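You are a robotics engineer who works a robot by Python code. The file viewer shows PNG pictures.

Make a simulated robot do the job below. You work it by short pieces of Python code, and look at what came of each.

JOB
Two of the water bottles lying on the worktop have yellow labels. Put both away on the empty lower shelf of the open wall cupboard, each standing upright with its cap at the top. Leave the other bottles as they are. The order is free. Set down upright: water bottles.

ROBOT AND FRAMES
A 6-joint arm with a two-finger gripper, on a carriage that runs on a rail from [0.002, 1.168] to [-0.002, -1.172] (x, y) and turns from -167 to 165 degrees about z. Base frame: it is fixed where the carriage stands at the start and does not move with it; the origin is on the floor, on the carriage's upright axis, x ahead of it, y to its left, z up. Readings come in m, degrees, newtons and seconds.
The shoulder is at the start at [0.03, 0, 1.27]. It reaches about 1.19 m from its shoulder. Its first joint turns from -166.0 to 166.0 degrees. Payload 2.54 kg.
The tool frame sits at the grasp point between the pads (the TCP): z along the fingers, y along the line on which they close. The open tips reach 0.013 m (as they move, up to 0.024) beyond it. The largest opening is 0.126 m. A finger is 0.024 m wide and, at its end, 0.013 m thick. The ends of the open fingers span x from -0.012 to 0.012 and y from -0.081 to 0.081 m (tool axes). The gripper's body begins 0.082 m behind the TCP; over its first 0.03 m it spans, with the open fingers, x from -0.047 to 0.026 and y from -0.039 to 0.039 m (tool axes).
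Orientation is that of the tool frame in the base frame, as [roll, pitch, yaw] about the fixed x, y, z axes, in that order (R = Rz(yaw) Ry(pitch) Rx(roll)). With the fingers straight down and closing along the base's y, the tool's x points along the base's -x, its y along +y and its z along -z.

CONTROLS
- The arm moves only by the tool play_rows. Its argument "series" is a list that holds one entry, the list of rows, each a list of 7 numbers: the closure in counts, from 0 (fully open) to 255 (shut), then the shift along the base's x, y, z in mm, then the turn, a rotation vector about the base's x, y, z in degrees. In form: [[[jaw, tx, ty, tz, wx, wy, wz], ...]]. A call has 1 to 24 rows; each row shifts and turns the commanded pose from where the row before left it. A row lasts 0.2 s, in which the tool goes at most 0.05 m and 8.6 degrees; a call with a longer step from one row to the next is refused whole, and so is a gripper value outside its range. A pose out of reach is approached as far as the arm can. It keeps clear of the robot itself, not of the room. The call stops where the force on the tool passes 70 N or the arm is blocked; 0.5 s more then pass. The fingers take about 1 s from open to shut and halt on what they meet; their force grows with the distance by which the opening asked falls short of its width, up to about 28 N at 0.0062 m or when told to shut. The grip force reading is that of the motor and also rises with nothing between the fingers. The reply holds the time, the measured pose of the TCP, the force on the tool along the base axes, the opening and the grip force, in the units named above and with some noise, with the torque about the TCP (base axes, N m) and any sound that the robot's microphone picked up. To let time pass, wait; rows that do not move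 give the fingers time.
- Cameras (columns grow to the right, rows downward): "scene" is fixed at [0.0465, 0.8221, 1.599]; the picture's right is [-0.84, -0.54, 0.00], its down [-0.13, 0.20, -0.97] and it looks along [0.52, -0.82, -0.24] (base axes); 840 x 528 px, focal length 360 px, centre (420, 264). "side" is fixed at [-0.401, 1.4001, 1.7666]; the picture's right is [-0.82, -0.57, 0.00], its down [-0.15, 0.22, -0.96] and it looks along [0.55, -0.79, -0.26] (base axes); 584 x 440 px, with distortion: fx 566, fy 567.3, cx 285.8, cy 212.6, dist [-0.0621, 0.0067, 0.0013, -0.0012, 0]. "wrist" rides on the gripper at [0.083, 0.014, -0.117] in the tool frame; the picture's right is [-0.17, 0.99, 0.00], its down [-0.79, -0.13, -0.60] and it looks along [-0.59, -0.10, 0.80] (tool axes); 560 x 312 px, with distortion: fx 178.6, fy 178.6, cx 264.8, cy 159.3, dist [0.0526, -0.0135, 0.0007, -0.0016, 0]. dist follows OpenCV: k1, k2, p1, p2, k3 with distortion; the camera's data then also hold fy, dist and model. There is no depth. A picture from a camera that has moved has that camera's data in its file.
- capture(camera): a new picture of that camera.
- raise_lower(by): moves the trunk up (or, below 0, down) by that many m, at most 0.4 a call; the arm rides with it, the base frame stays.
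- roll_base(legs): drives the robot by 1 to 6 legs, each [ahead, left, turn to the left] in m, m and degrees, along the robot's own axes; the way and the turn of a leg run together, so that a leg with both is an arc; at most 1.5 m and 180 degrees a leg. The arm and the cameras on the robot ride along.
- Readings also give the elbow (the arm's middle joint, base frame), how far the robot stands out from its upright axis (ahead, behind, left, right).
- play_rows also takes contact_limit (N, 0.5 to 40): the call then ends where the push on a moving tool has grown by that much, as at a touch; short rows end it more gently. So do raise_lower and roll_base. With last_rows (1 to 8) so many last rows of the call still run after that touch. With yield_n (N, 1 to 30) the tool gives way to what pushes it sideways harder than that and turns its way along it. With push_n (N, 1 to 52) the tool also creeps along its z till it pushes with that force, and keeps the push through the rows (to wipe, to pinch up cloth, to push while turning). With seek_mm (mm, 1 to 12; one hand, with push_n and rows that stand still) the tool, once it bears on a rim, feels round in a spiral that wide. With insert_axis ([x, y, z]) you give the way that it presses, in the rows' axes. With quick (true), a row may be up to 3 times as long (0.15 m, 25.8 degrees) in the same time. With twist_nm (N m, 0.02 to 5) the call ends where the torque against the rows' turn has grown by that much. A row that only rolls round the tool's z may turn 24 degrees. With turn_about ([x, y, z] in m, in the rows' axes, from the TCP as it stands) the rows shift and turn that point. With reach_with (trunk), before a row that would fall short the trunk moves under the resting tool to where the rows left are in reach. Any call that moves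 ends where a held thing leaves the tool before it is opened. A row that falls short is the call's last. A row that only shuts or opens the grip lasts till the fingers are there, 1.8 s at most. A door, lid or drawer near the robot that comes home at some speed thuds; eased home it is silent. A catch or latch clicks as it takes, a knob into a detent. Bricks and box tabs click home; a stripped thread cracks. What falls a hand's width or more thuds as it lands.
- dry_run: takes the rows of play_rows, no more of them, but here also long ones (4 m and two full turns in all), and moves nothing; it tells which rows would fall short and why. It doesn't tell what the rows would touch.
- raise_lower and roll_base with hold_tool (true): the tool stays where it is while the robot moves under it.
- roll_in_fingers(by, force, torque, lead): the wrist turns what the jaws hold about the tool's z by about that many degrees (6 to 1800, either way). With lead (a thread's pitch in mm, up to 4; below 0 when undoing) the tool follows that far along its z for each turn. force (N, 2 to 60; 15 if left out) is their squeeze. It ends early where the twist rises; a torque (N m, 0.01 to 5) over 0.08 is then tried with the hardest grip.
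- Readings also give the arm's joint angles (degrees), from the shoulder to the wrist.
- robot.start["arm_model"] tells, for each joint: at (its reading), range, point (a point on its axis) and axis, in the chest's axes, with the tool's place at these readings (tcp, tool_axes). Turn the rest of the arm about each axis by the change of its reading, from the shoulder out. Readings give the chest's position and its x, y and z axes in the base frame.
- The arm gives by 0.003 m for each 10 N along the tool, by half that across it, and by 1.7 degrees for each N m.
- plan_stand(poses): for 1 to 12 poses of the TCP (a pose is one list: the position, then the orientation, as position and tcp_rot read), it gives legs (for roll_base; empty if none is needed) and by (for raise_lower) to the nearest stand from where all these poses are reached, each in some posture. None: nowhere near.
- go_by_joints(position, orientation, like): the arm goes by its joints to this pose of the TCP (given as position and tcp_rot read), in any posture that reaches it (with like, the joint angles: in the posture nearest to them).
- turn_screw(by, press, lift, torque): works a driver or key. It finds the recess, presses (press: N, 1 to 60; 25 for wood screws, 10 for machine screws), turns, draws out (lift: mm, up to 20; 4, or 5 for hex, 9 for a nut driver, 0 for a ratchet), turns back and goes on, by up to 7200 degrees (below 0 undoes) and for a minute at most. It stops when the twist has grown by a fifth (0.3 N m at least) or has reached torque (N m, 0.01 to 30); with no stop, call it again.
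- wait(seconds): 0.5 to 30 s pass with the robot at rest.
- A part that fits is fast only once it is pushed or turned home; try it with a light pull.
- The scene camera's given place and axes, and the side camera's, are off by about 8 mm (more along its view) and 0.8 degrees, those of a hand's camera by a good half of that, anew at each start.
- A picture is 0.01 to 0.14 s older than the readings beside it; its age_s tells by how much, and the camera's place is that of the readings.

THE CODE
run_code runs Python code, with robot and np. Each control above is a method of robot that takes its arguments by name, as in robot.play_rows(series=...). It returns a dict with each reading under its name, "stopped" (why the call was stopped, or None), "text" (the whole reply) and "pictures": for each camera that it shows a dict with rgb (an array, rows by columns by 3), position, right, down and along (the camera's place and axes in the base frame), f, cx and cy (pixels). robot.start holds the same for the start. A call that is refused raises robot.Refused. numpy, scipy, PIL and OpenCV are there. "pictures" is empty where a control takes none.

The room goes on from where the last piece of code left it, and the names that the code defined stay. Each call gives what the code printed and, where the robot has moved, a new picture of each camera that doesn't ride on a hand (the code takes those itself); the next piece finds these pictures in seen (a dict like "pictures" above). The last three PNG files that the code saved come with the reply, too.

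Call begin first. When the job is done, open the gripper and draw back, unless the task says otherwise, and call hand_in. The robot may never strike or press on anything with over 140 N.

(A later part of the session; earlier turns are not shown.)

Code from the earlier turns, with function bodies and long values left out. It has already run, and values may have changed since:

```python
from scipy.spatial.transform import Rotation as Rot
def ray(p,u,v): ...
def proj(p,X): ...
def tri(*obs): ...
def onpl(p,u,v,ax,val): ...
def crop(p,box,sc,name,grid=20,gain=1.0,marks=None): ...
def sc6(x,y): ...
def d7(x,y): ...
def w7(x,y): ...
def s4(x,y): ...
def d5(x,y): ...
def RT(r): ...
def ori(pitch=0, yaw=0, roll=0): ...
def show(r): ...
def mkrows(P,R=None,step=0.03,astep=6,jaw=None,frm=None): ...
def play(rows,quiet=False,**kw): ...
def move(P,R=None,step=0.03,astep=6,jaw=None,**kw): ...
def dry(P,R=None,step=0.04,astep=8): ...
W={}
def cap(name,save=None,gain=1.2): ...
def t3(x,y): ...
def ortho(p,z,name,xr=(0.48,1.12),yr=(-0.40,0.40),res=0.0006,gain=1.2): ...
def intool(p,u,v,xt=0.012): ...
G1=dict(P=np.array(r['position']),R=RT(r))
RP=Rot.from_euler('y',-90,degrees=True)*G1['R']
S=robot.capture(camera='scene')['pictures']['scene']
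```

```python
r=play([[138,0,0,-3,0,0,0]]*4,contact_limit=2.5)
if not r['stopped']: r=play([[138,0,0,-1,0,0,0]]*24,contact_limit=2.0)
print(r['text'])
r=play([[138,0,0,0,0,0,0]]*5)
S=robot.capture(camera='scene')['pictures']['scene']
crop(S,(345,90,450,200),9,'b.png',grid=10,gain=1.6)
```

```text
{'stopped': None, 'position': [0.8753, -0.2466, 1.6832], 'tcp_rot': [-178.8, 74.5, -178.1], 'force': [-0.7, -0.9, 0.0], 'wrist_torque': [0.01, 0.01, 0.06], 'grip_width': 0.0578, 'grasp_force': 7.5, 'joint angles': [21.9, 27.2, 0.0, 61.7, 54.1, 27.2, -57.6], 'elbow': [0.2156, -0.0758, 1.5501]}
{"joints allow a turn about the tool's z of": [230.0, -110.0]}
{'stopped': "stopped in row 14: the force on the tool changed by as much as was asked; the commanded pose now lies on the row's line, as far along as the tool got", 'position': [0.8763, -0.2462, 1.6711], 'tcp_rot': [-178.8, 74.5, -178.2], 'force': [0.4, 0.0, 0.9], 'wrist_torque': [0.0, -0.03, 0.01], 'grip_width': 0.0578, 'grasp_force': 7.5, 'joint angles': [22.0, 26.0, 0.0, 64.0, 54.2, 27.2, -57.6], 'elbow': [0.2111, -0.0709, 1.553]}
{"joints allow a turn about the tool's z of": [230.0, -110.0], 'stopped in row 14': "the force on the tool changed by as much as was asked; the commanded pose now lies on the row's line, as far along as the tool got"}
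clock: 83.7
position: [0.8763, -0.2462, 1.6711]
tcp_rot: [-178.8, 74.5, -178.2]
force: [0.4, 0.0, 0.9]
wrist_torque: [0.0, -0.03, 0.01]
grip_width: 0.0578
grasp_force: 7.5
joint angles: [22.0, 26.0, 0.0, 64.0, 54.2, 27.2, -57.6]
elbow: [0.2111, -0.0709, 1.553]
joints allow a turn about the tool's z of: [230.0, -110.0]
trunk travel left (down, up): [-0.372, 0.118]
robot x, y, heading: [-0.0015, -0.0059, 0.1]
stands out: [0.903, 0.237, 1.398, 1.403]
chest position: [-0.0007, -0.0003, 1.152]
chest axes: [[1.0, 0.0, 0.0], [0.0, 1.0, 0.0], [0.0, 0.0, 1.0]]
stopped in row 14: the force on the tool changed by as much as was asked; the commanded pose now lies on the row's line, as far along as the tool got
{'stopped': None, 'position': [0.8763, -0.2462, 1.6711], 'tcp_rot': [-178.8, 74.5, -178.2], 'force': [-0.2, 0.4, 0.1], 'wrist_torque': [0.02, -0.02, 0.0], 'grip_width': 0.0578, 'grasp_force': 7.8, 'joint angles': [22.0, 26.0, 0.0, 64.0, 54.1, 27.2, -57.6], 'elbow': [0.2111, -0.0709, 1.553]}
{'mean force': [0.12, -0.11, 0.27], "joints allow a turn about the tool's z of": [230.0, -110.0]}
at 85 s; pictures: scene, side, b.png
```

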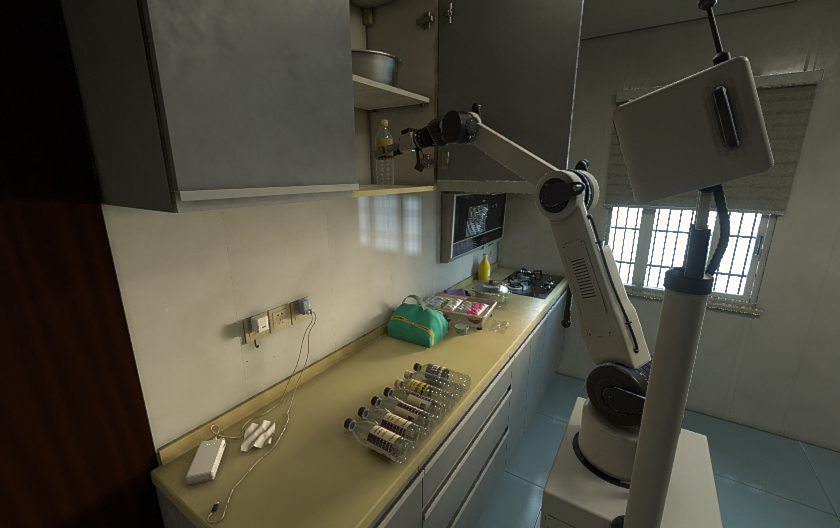

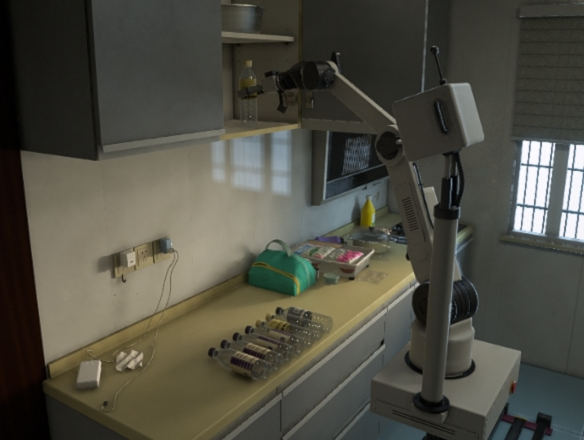

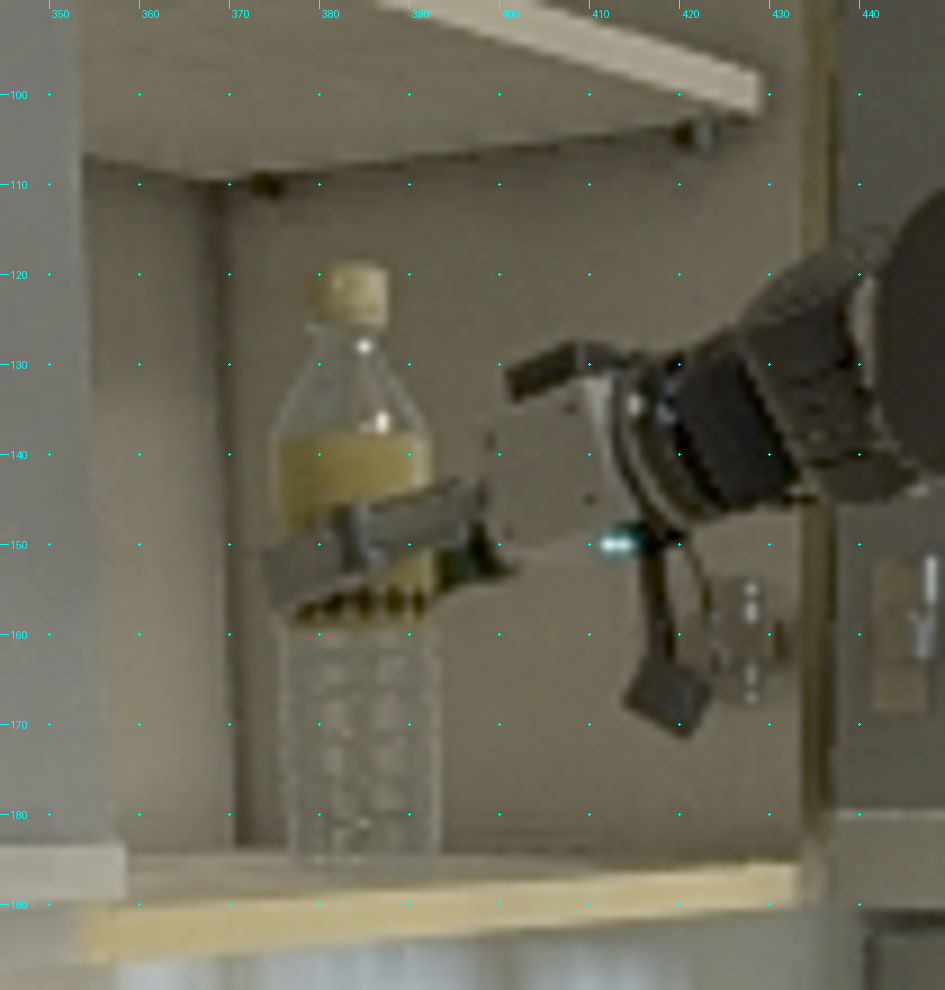

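```python
r=play([[138,0,0,-0.7,0,0,0]]+[[138,0,0,0,0,0,0]]*6)
if r['mean force'][2]>0.8:
    for j in (132,126,118,105,85,60):
        r=play([[j,0,0,0,0,0,0]]*3,quiet=True);print(j,r['grip_width'],r['grasp_force'],r['mean force'],r['position'])
cap('u3','a.png',1.4)
```

```text
{'stopped': None, 'position': [0.8763, -0.2462, 1.6711], 'tcp_rot': [-178.9, 74.5, -178.2], 'force': [-0.1, -0.1, 0.6], 'wrist_torque': [0.02, 0.0, 0.02], 'grip_width': 0.0578, 'grasp_force': 7.8, 'joint angles': [22.0, 26.0, 0.0, 64.0, 54.1, 27.2, -57.6], 'elbow': [0.2111, -0.0709, 1.553]}
{'mean force': [-0.11, -0.03, 0.05], "joints allow a turn about the tool's z of": [230.0, -110.0]}
at 86 s; pictures: scene, side, a.png
```

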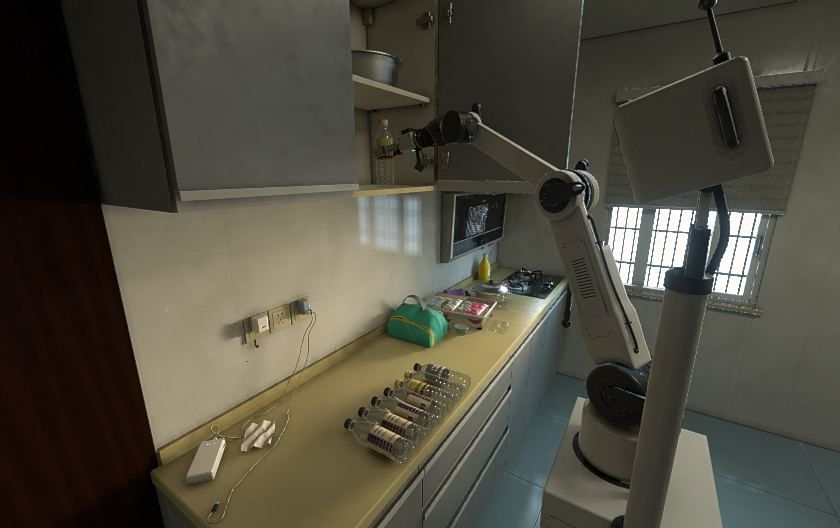

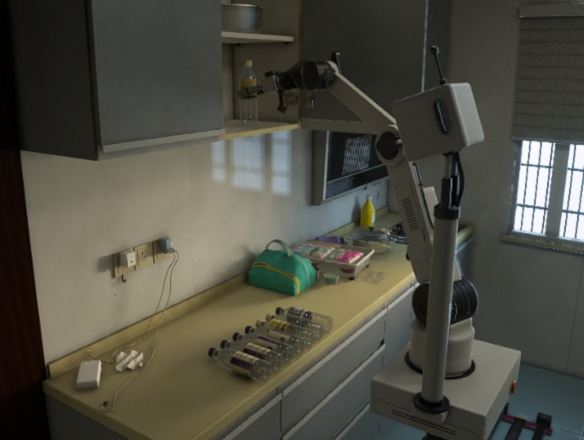

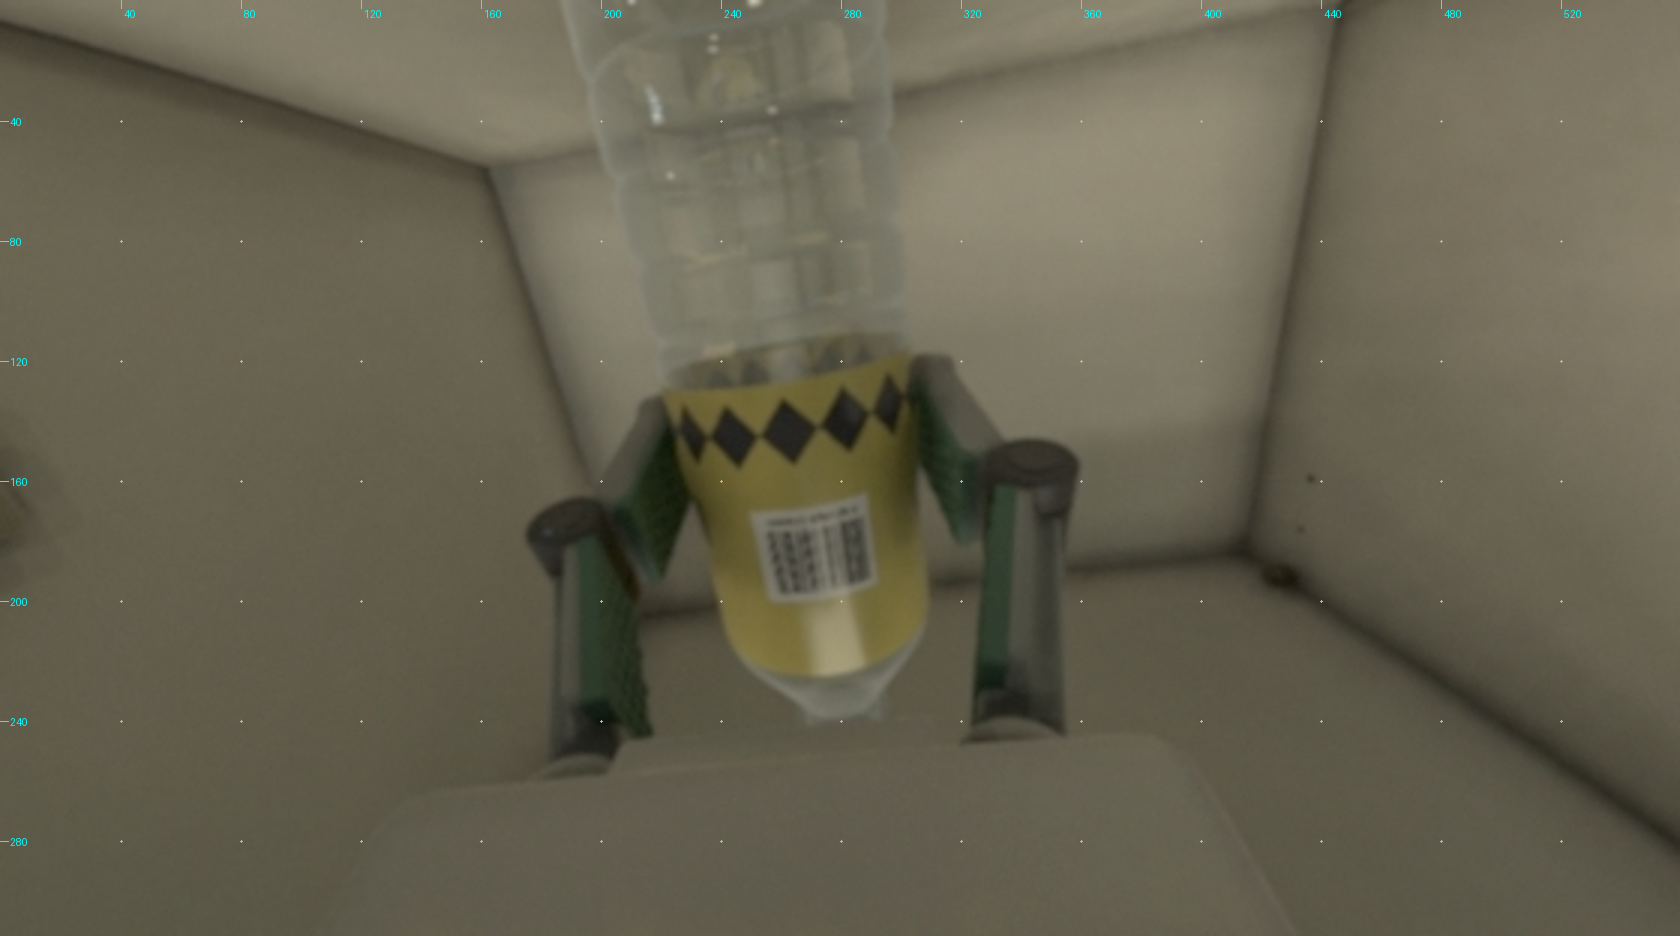

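```python
for i in range(6):
    r=play([[138,0,0,-1.0,0,0,0]]+[[138,0,0,0,0,0,0]]*5,quiet=True);print(r['position'],r['mean force'],r['wrist_torque'])
    if r['mean force'][2]>0.7: break
```

```text
[0.8762, -0.2477, 1.6709] [0.24, -0.8, 5.91] [-0.01, -0.08, 0.01]
at 88 s; pictures: scene, side
```

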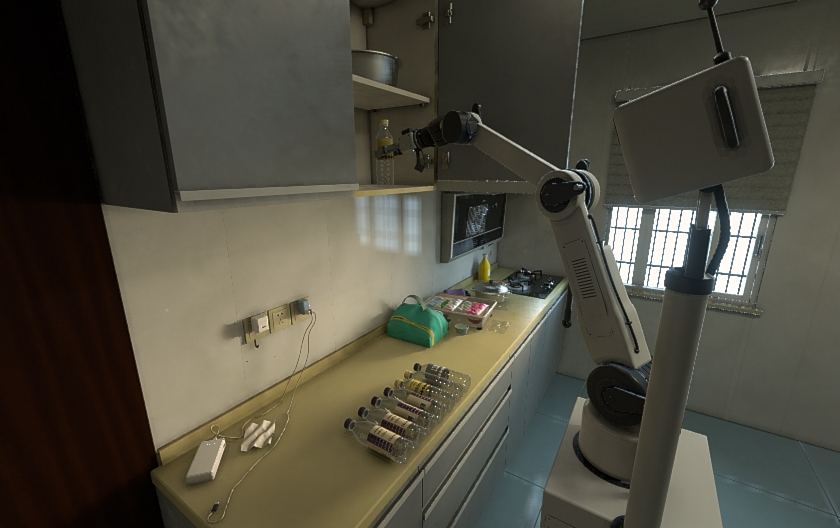

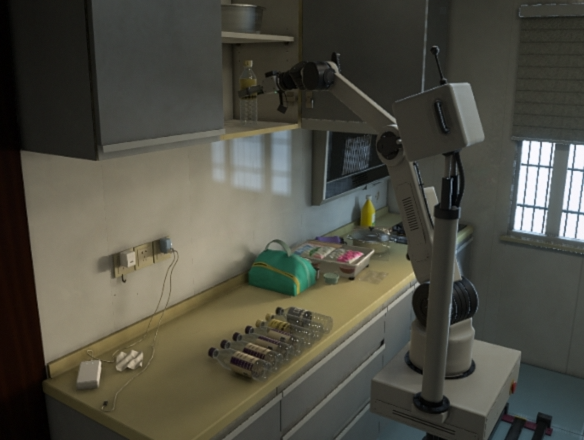

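```python
for j in (131,124,116,105,85,55):
    r=play([[j,0,0,0,0,0,0]]*3,quiet=True);print(j,r['grip_width'],r['grasp_force'],r['mean force'],r['position'])
cap('u4','a.png',1.4)
```

```text
131 0.0602 1.1 [0.13, -0.32, 0.32] [0.8763, -0.2477, 1.671]
124 0.0629 0.1 [-0.25, 0.15, -0.15] [0.8763, -0.2477, 1.671]
116 0.0669 0.0 [0.1, 0.14, 0.03] [0.8763, -0.2477, 1.671]
105 0.0726 0.0 [0.07, -0.12, -0.02] [0.8763, -0.2477, 1.671]
85 0.083 0.1 [-0.19, 0.0, 0.13] [0.8763, -0.2477, 1.671]
55 0.097 0.1 [0.08, -0.09, 0.17] [0.8763, -0.2477, 1.671]
at 94 s; pictures: scene, side, a.png
```

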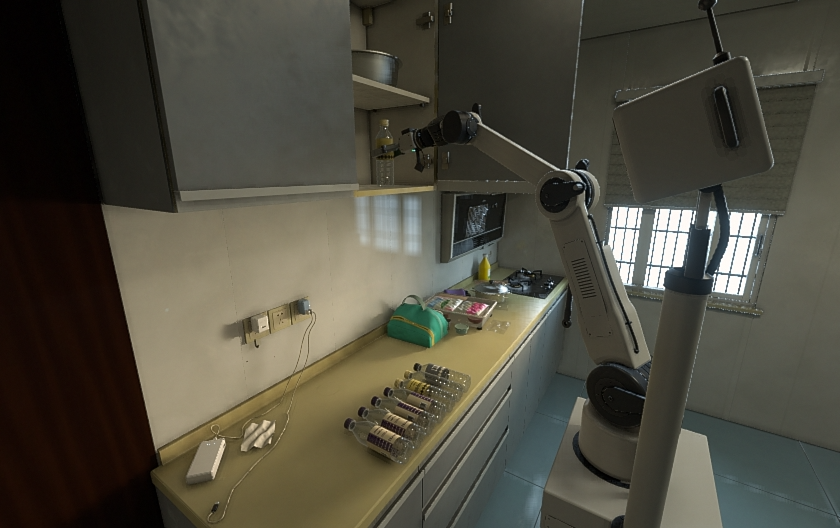

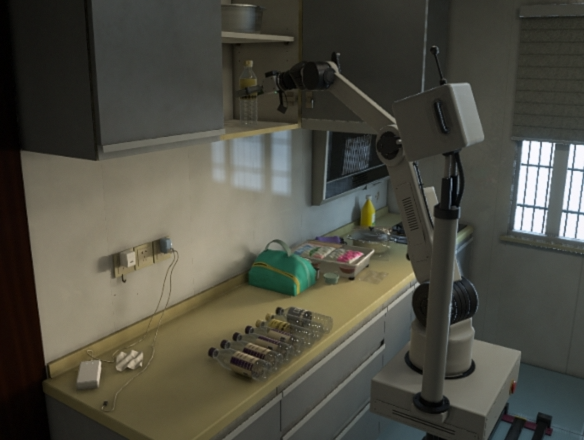

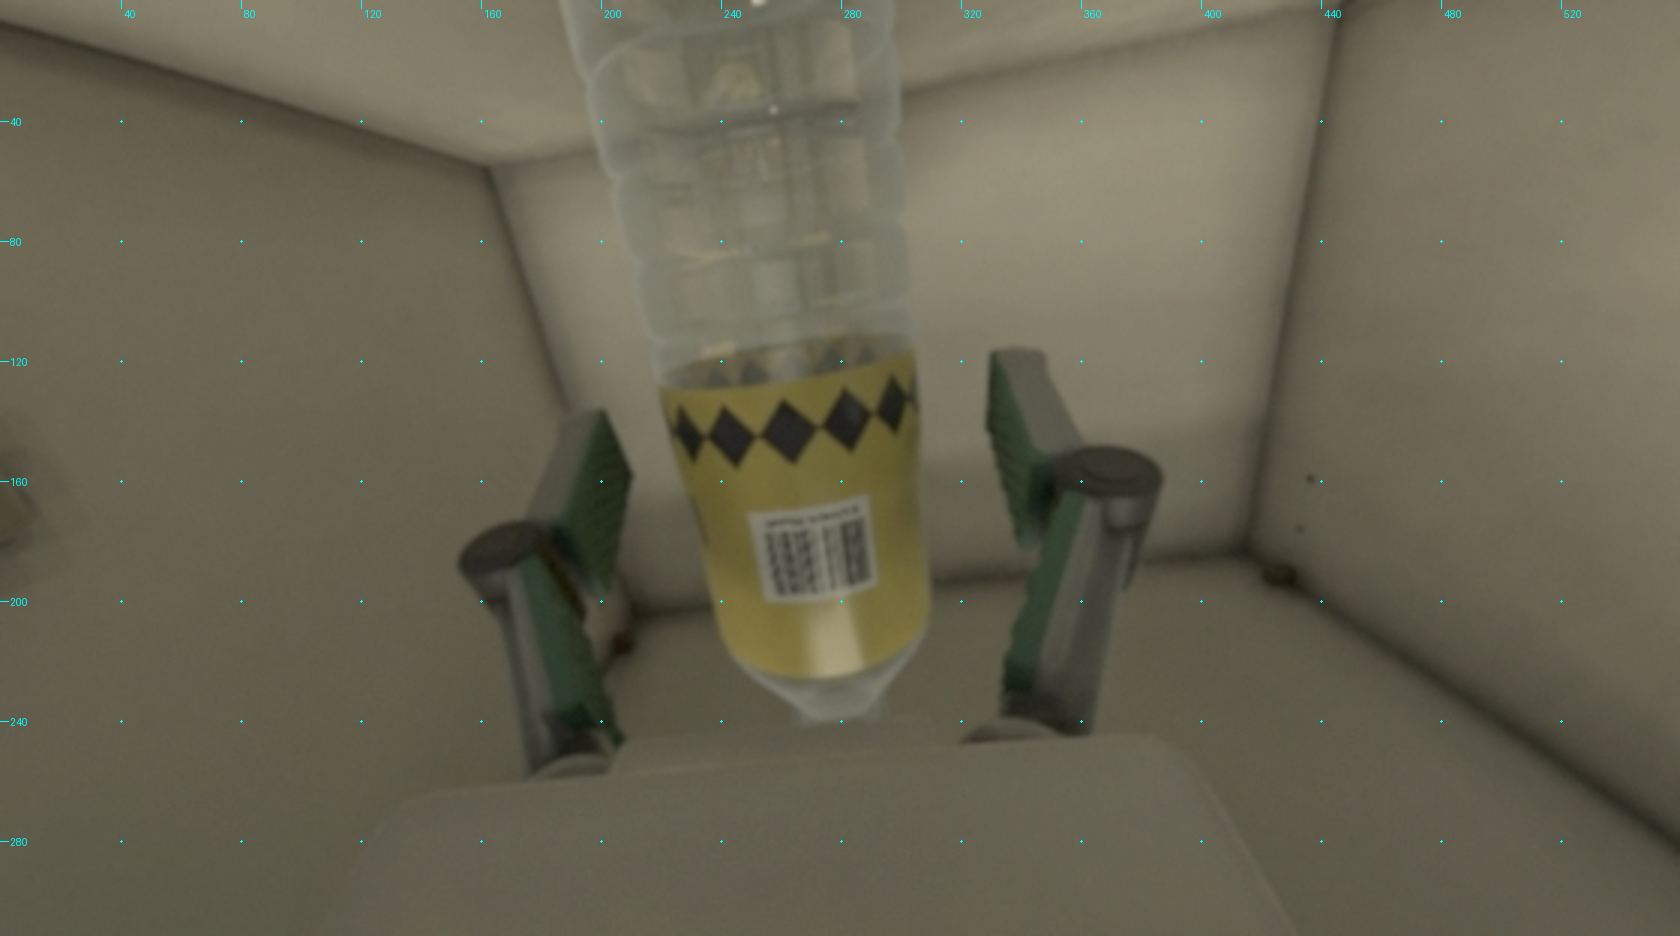

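```python
move([0.78,-0.2477,1.69],step=0.01)
move([0.64,-0.17,1.70],step=0.02)
cap('u5','a.png',1.4)
move([0.60,-0.12,1.50],ori(35),step=0.03,astep=4)
move([0.62,-0.115,1.25],ori(10),step=0.03,astep=4)
move([0.68,-0.115,1.0],ori(-15),step=0.03,astep=4)
cap('k0');ortho(W['k0'],0.855,'b.png',xr=(0.48,1.0),yr=(-0.40,0.25),res=0.0005)
move([0.735,-0.116,0.93],ori(0),step=0.015,astep=3,jaw=164)
cap('k1');ortho(W['k1'],0.855,'c.png',xr=(0.62,0.82),yr=(-0.24,0.0),res=0.00025)
```

```text
{'stopped': None, 'position': [0.7815, -0.2476, 1.6879], 'tcp_rot': [-178.7, 74.6, -178.1], 'force': [-1.1, 0.2, 0.3], 'wrist_torque': [0.02, 0.0, 0.0], 'grip_width': 0.097, 'grasp_force': 0.1, 'joint angles': [25.5, 13.0, 0.0, 66.8, 57.9, 30.1, -61.9], 'elbow': [0.1241, -0.0421, 1.5887]}
{"joints allow a turn about the tool's z of": [230.0, -110.0]}
{'stopped': None, 'position': [0.6401, -0.1695, 1.7002], 'tcp_rot': [-178.7, 74.6, -178.1], 'force': [-0.1, -0.2, 0.1], 'wrist_torque': [0.0, 0.01, 0.02], 'grip_width': 0.097, 'grasp_force': 0.0, 'joint angles': [24.2, -7.5, 0.0, 66.1, 56.6, 28.9, -60.3], 'elbow': [-0.0216, 0.0211, 1.5974]}
{"joints allow a turn about the tool's z of": [230.0, -110.0]}
{'stopped': None, 'position': [0.5976, -0.1207, 1.5009], 'tcp_rot': [179.9, 35.2, 179.9], 'force': [0.0, -0.1, 0.3], 'wrist_torque': [0.03, -0.05, -0.03], 'grip_width': 0.097, 'grasp_force': 0.1, 'joint angles': [15.7, -6.7, 0.0, 76.4, 11.0, 56.3, -19.0], 'elbow': [-0.0222, 0.0147, 1.5968]}
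{"joints allow a turn about the tool's z of": [190.0, -150.0]}
{'stopped': None, 'position': [0.6209, -0.1148, 1.2497], 'tcp_rot': [180.0, 9.9, 180.0], 'force': [0.0, 0.5, -0.5], 'wrist_torque': [0.01, 0.0, 0.0], 'grip_width': 0.097, 'grasp_force': 0.1, 'joint angles': [11.8, 8.4, 0.0, 105.8, 2.0, 80.4, -11.9], 'elbow': [0.0925, -0.0143, 1.5952]}
{"joints allow a turn about the tool's z of": [180.0, -160.0]}
{'stopped': None, 'position': [0.6809, -0.1146, 1.0014], 'tcp_rot': [179.9, -15.1, 180.0], 'force': [-0.4, -0.8, -0.4], 'wrist_torque': [0.01, 0.01, -0.02], 'grip_width': 0.097, 'grasp_force': 0.0, 'joint angles': [9.2, 41.8, 0.0, 128.3, -2.4, 104.9, -9.5], 'elbow': [0.3218, -0.0461, 1.4847]}
{"joints allow a turn about the tool's z of": [180.0, -160.0]}
{'stopped': None, 'position': [0.7347, -0.1166, 0.9282], 'tcp_rot': [-180.0, -0.1, -180.0], 'force': [-0.6, 0.0, -0.5], 'wrist_torque': [0.0, 0.01, 0.03], 'grip_width': 0.0431, 'grasp_force': 0.0, 'joint angles': [9.4, 46.6, 0.0, 135.5, 0.0, 90.2, -9.4], 'elbow': [0.3503, -0.0542, 1.4596]}
{"joints allow a turn about the tool's z of": [180.0, -160.0]}
at 107 s; pictures: scene, side, a.png, b.png, c.png
```

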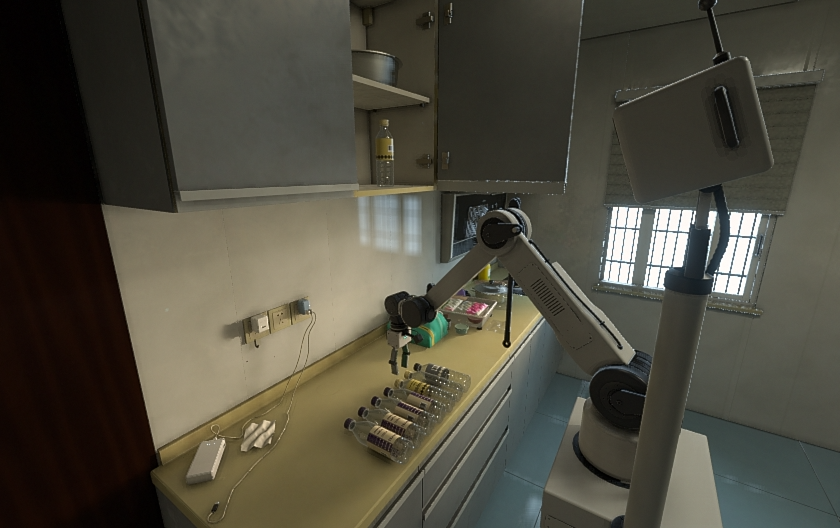

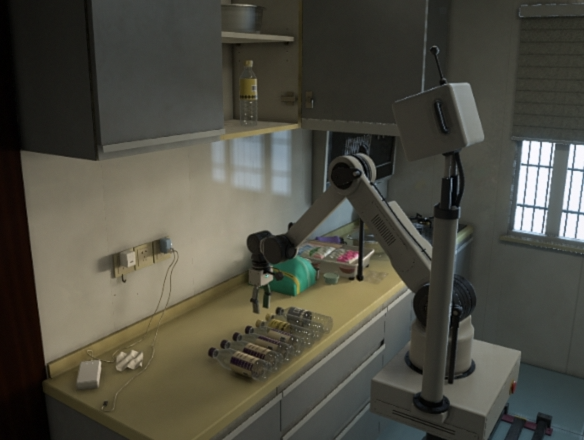

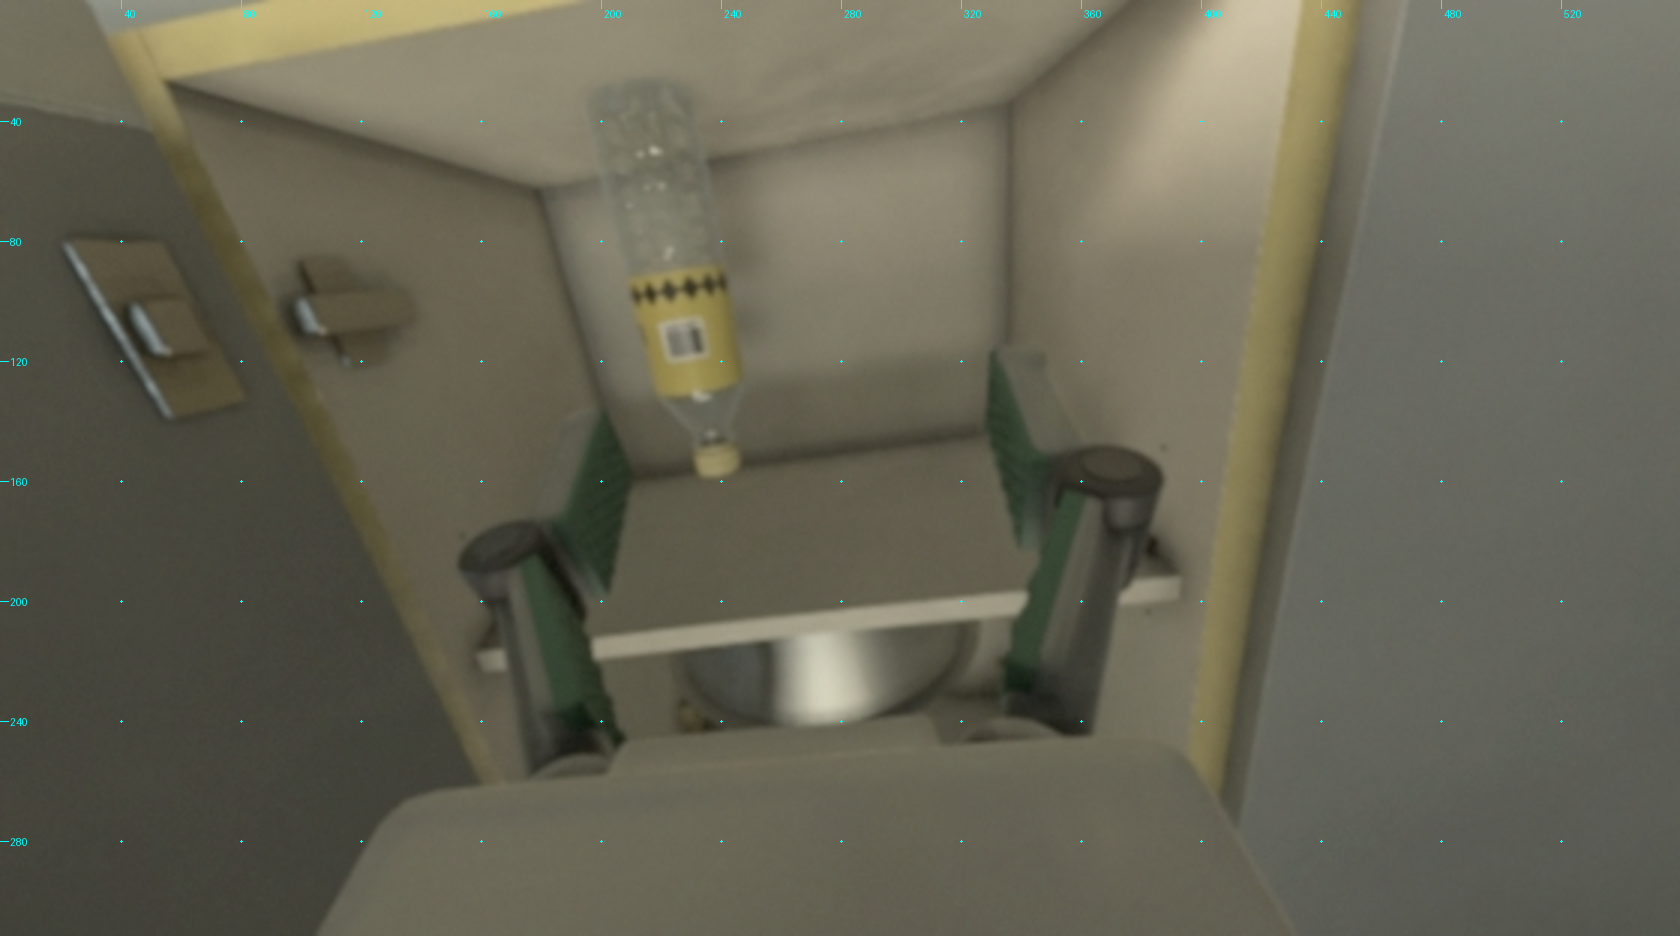

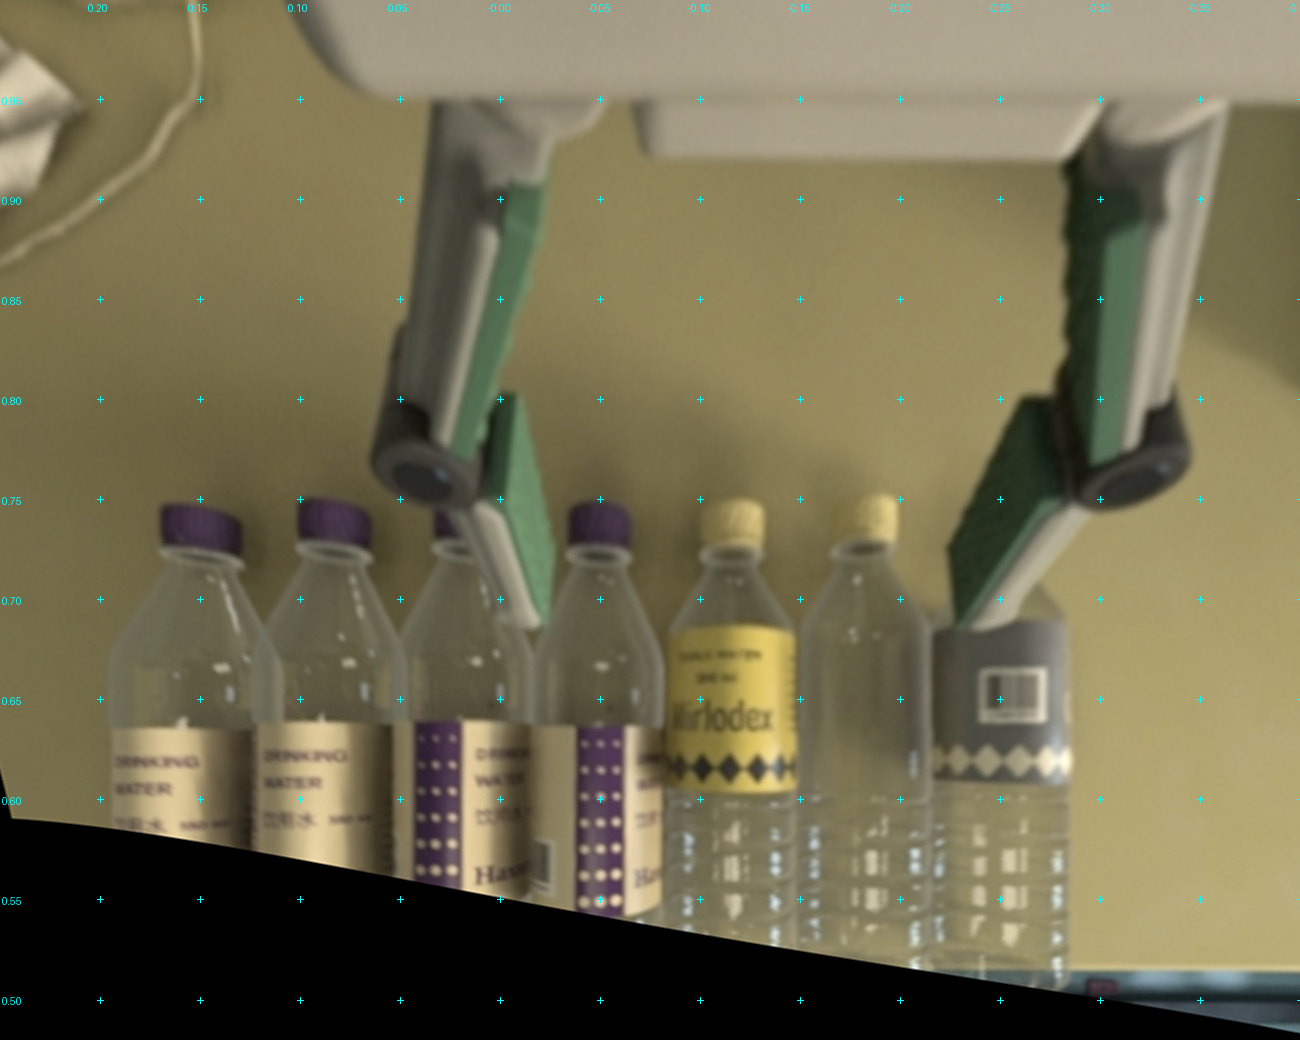

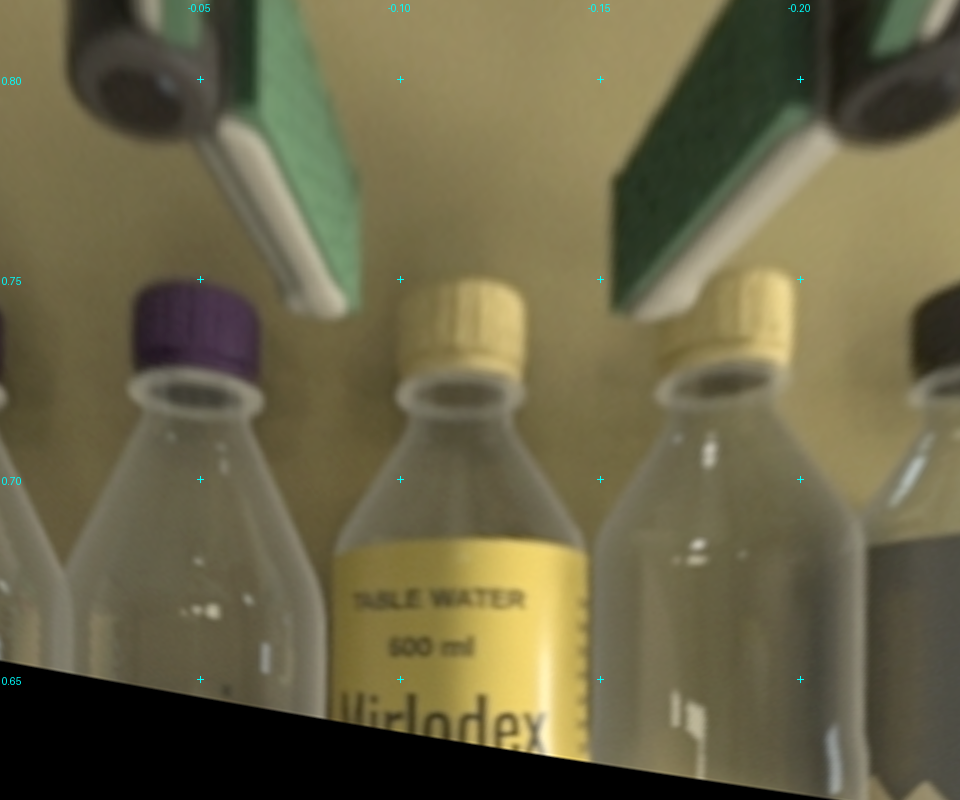

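```python
move([0.7385,-0.1168,0.895],ori(0),step=0.008)
cap('k2')
move([0.7385,-0.1168,0.862],ori(0),step=0.005,contact_limit=3)
cap('k3');crop(W['k2'],(160,60,380,240),5,'a.png',grid=10);crop(W['k3'],(160,20,380,240),5,'b.png',grid=10,marks=[(263.5,132.5)])
```

```text
{'stopped': None, 'position': [0.739, -0.1154, 0.8952], 'tcp_rot': [179.9, 0.0, -180.0], 'force': [-0.7, -0.1, 0.6], 'wrist_torque': [0.01, -0.03, 0.0], 'grip_width': 0.0431, 'grasp_force': 0.0, 'joint angles': [9.3, 50.1, 0.0, 138.2, 0.1, 90.1, -9.3], 'elbow': [0.3687, -0.0535, 1.4423]}
{"joints allow a turn about the tool's z of": [180.0, -160.0]}
{'stopped': None, 'position': [0.7368, -0.1155, 0.8627], 'tcp_rot': [179.9, 0.0, -180.0], 'force': [-0.4, 0.6, 0.6], 'wrist_torque': [-0.01, 0.0, -0.01], 'grip_width': 0.0435, 'grasp_force': 0.0, 'joint angles': [9.4, 53.1, 0.0, 141.1, 0.1, 90.1, -9.4], 'elbow': [0.3851, -0.0583, 1.4213]}
{"joints allow a turn about the tool's z of": [180.0, -160.0]}
at 111 s; pictures: scene, side, a.png, b.png
```

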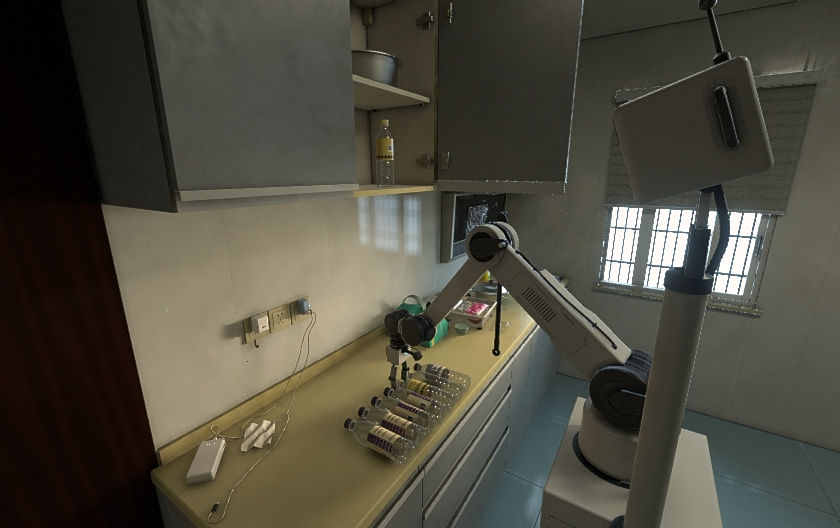

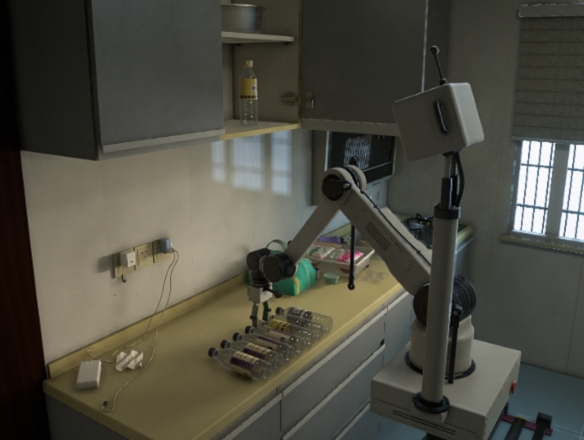

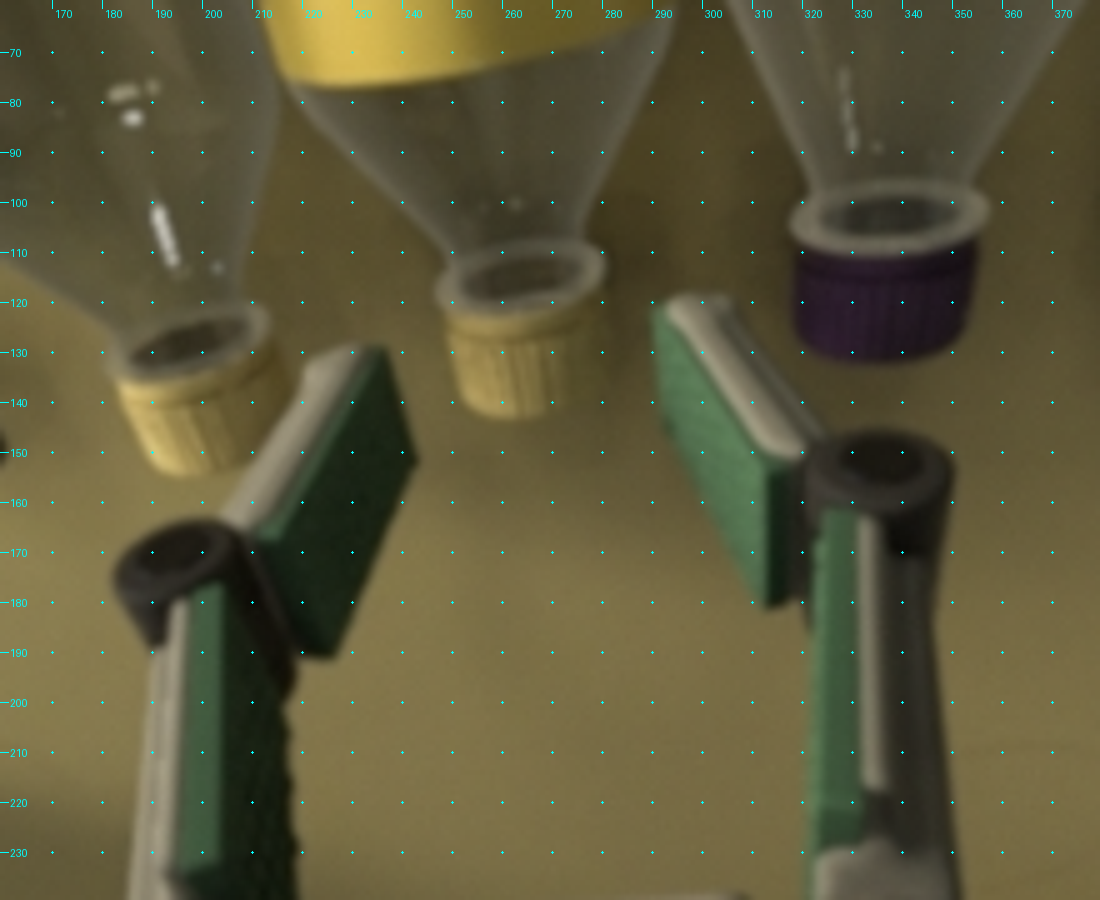

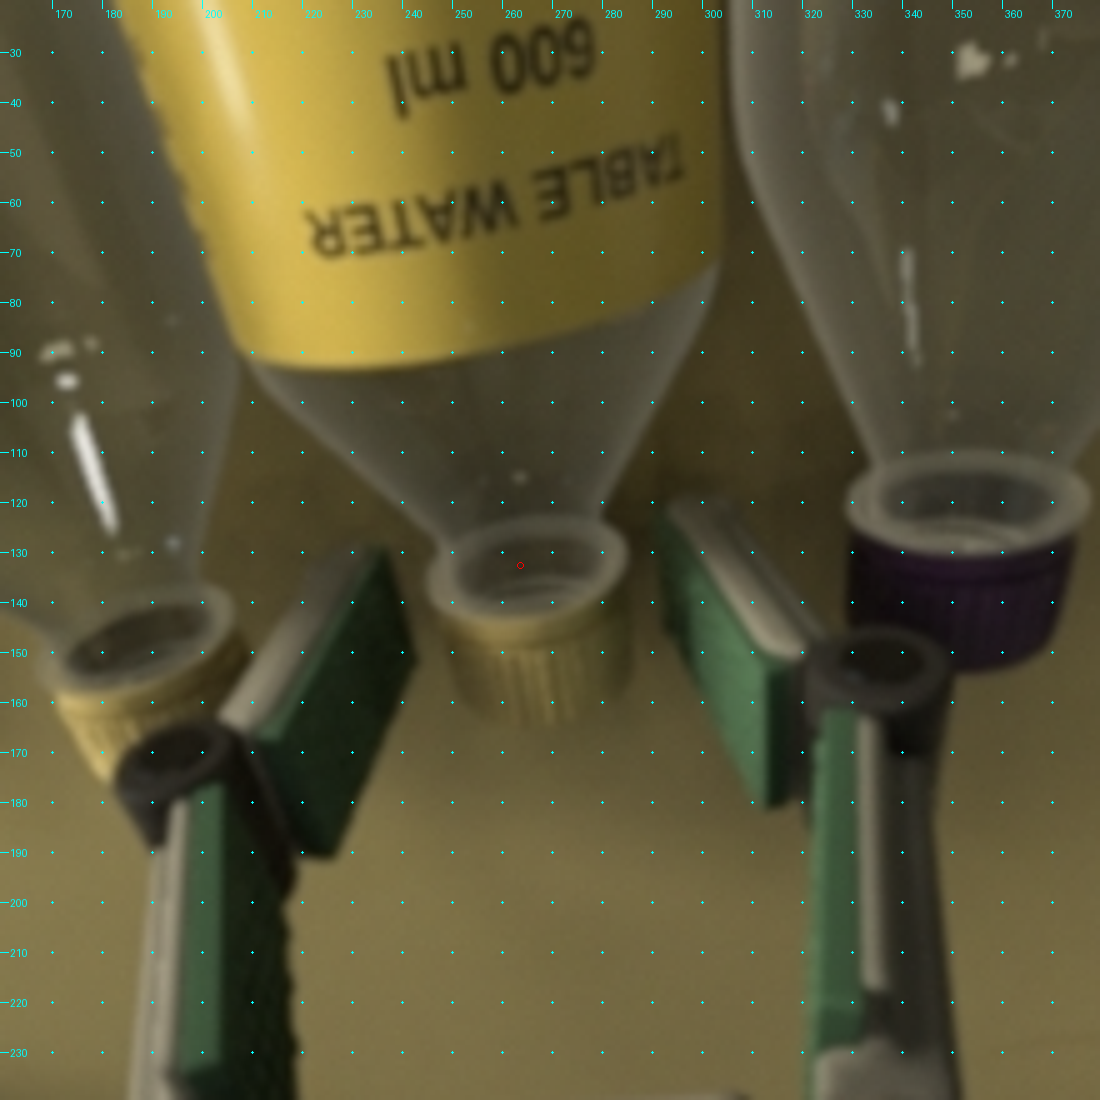

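```python
r=play([[164,0,1.0,0,0,0,0]]+[[164,0,0,0,0,0,0]]*2)
cap('k4');crop(W['k4'],(160,20,380,240),5,'a.png',grid=10,marks=[(263.5,132.5)])
```

```text
{'stopped': None, 'position': [0.737, -0.1154, 0.8625], 'tcp_rot': [179.9, 0.0, -180.0], 'force': [0.0, 0.1, -0.3], 'wrist_torque': [0.02, -0.02, 0.01], 'grip_width': 0.0431, 'grasp_force': 0.1, 'joint angles': [9.3, 53.2, 0.0, 141.1, 0.1, 90.1, -9.4], 'elbow': [0.3851, -0.0583, 1.4213]}
{'mean force': [0.3, -0.01, -0.29], "joints allow a turn about the tool's z of": [180.0, -160.0]}
at 112 s; pictures: scene, side, a.png
```

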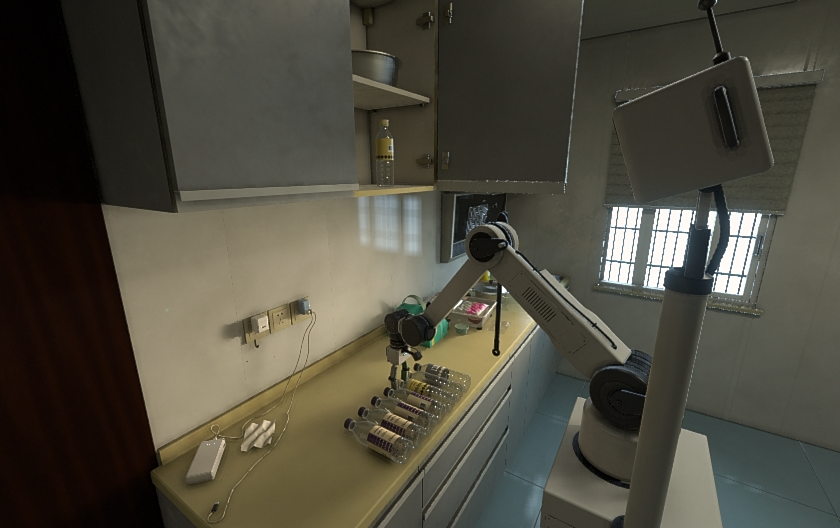

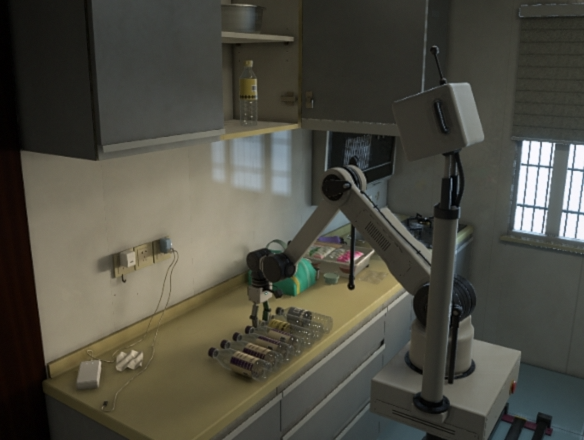

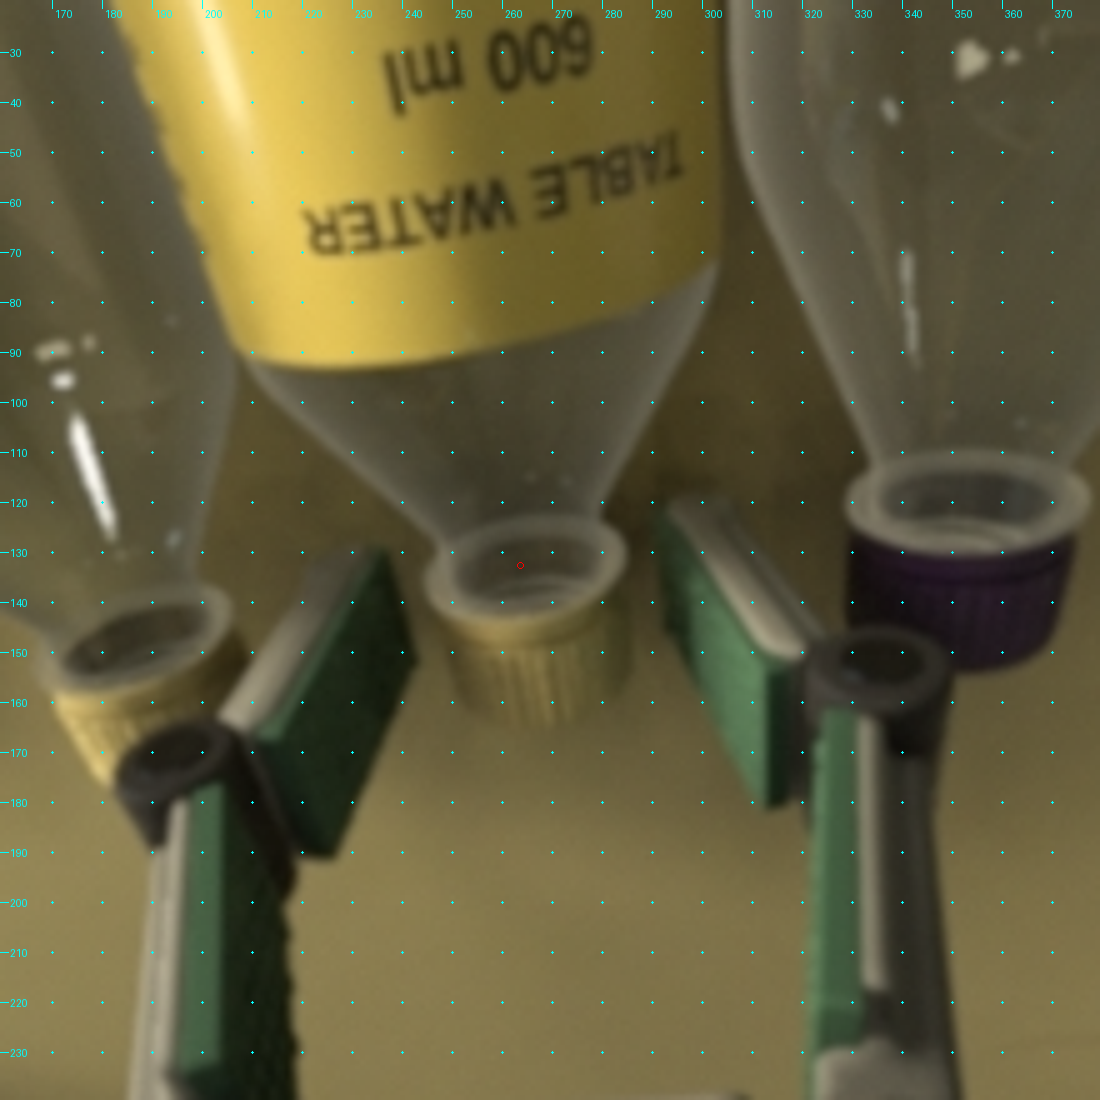

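```python
r=play([[164,0,0.6,0,0,0,0]]+[[164,0,0,0,0,0,0]]*2)
cap('k5');crop(W['k5'],(200,90,340,190),6,'a.png',grid=10,marks=[(263.5,132.5)])
for j in (180,190,198,206):
    r=play([[j,0,0,0,0,0,0]]*2,quiet=True);print(j,r['grip_width'],r['grasp_force'],r['mean force'],r['position'])
cap('k6');crop(W['k6'],(160,20,380,240),5,'b.png',grid=10,marks=[(263.5,132.5)])
```

```text
{'stopped': None, 'position': [0.737, -0.1154, 0.8626], 'tcp_rot': [179.9, 0.0, -180.0], 'force': [-0.1, 0.6, -0.3], 'wrist_torque': [-0.03, 0.03, 0.02], 'grip_width': 0.0431, 'grasp_force': 0.1, 'joint angles': [9.3, 53.2, 0.0, 141.1, 0.1, 90.1, -9.4], 'elbow': [0.3851, -0.0583, 1.4213]}
{'mean force': [-0.37, 0.08, 0.13], "joints allow a turn about the tool's z of": [180.0, -160.0]}
180 0.0356 0.0 [-0.11, 0.03, -0.01] [0.7368, -0.1169, 0.8632]
190 0.0304 0.0 [-0.07, -0.01, -0.13] [0.7369, -0.1169, 0.8632]
198 0.0279 3.2 [0.06, 0.2, 0.05] [0.7369, -0.1169, 0.8633]
206 0.0269 17.4 [0.08, -0.14, 0.3] [0.7369, -0.1169, 0.8634]
at 115 s; pictures: scene, side, a.png, b.png
```

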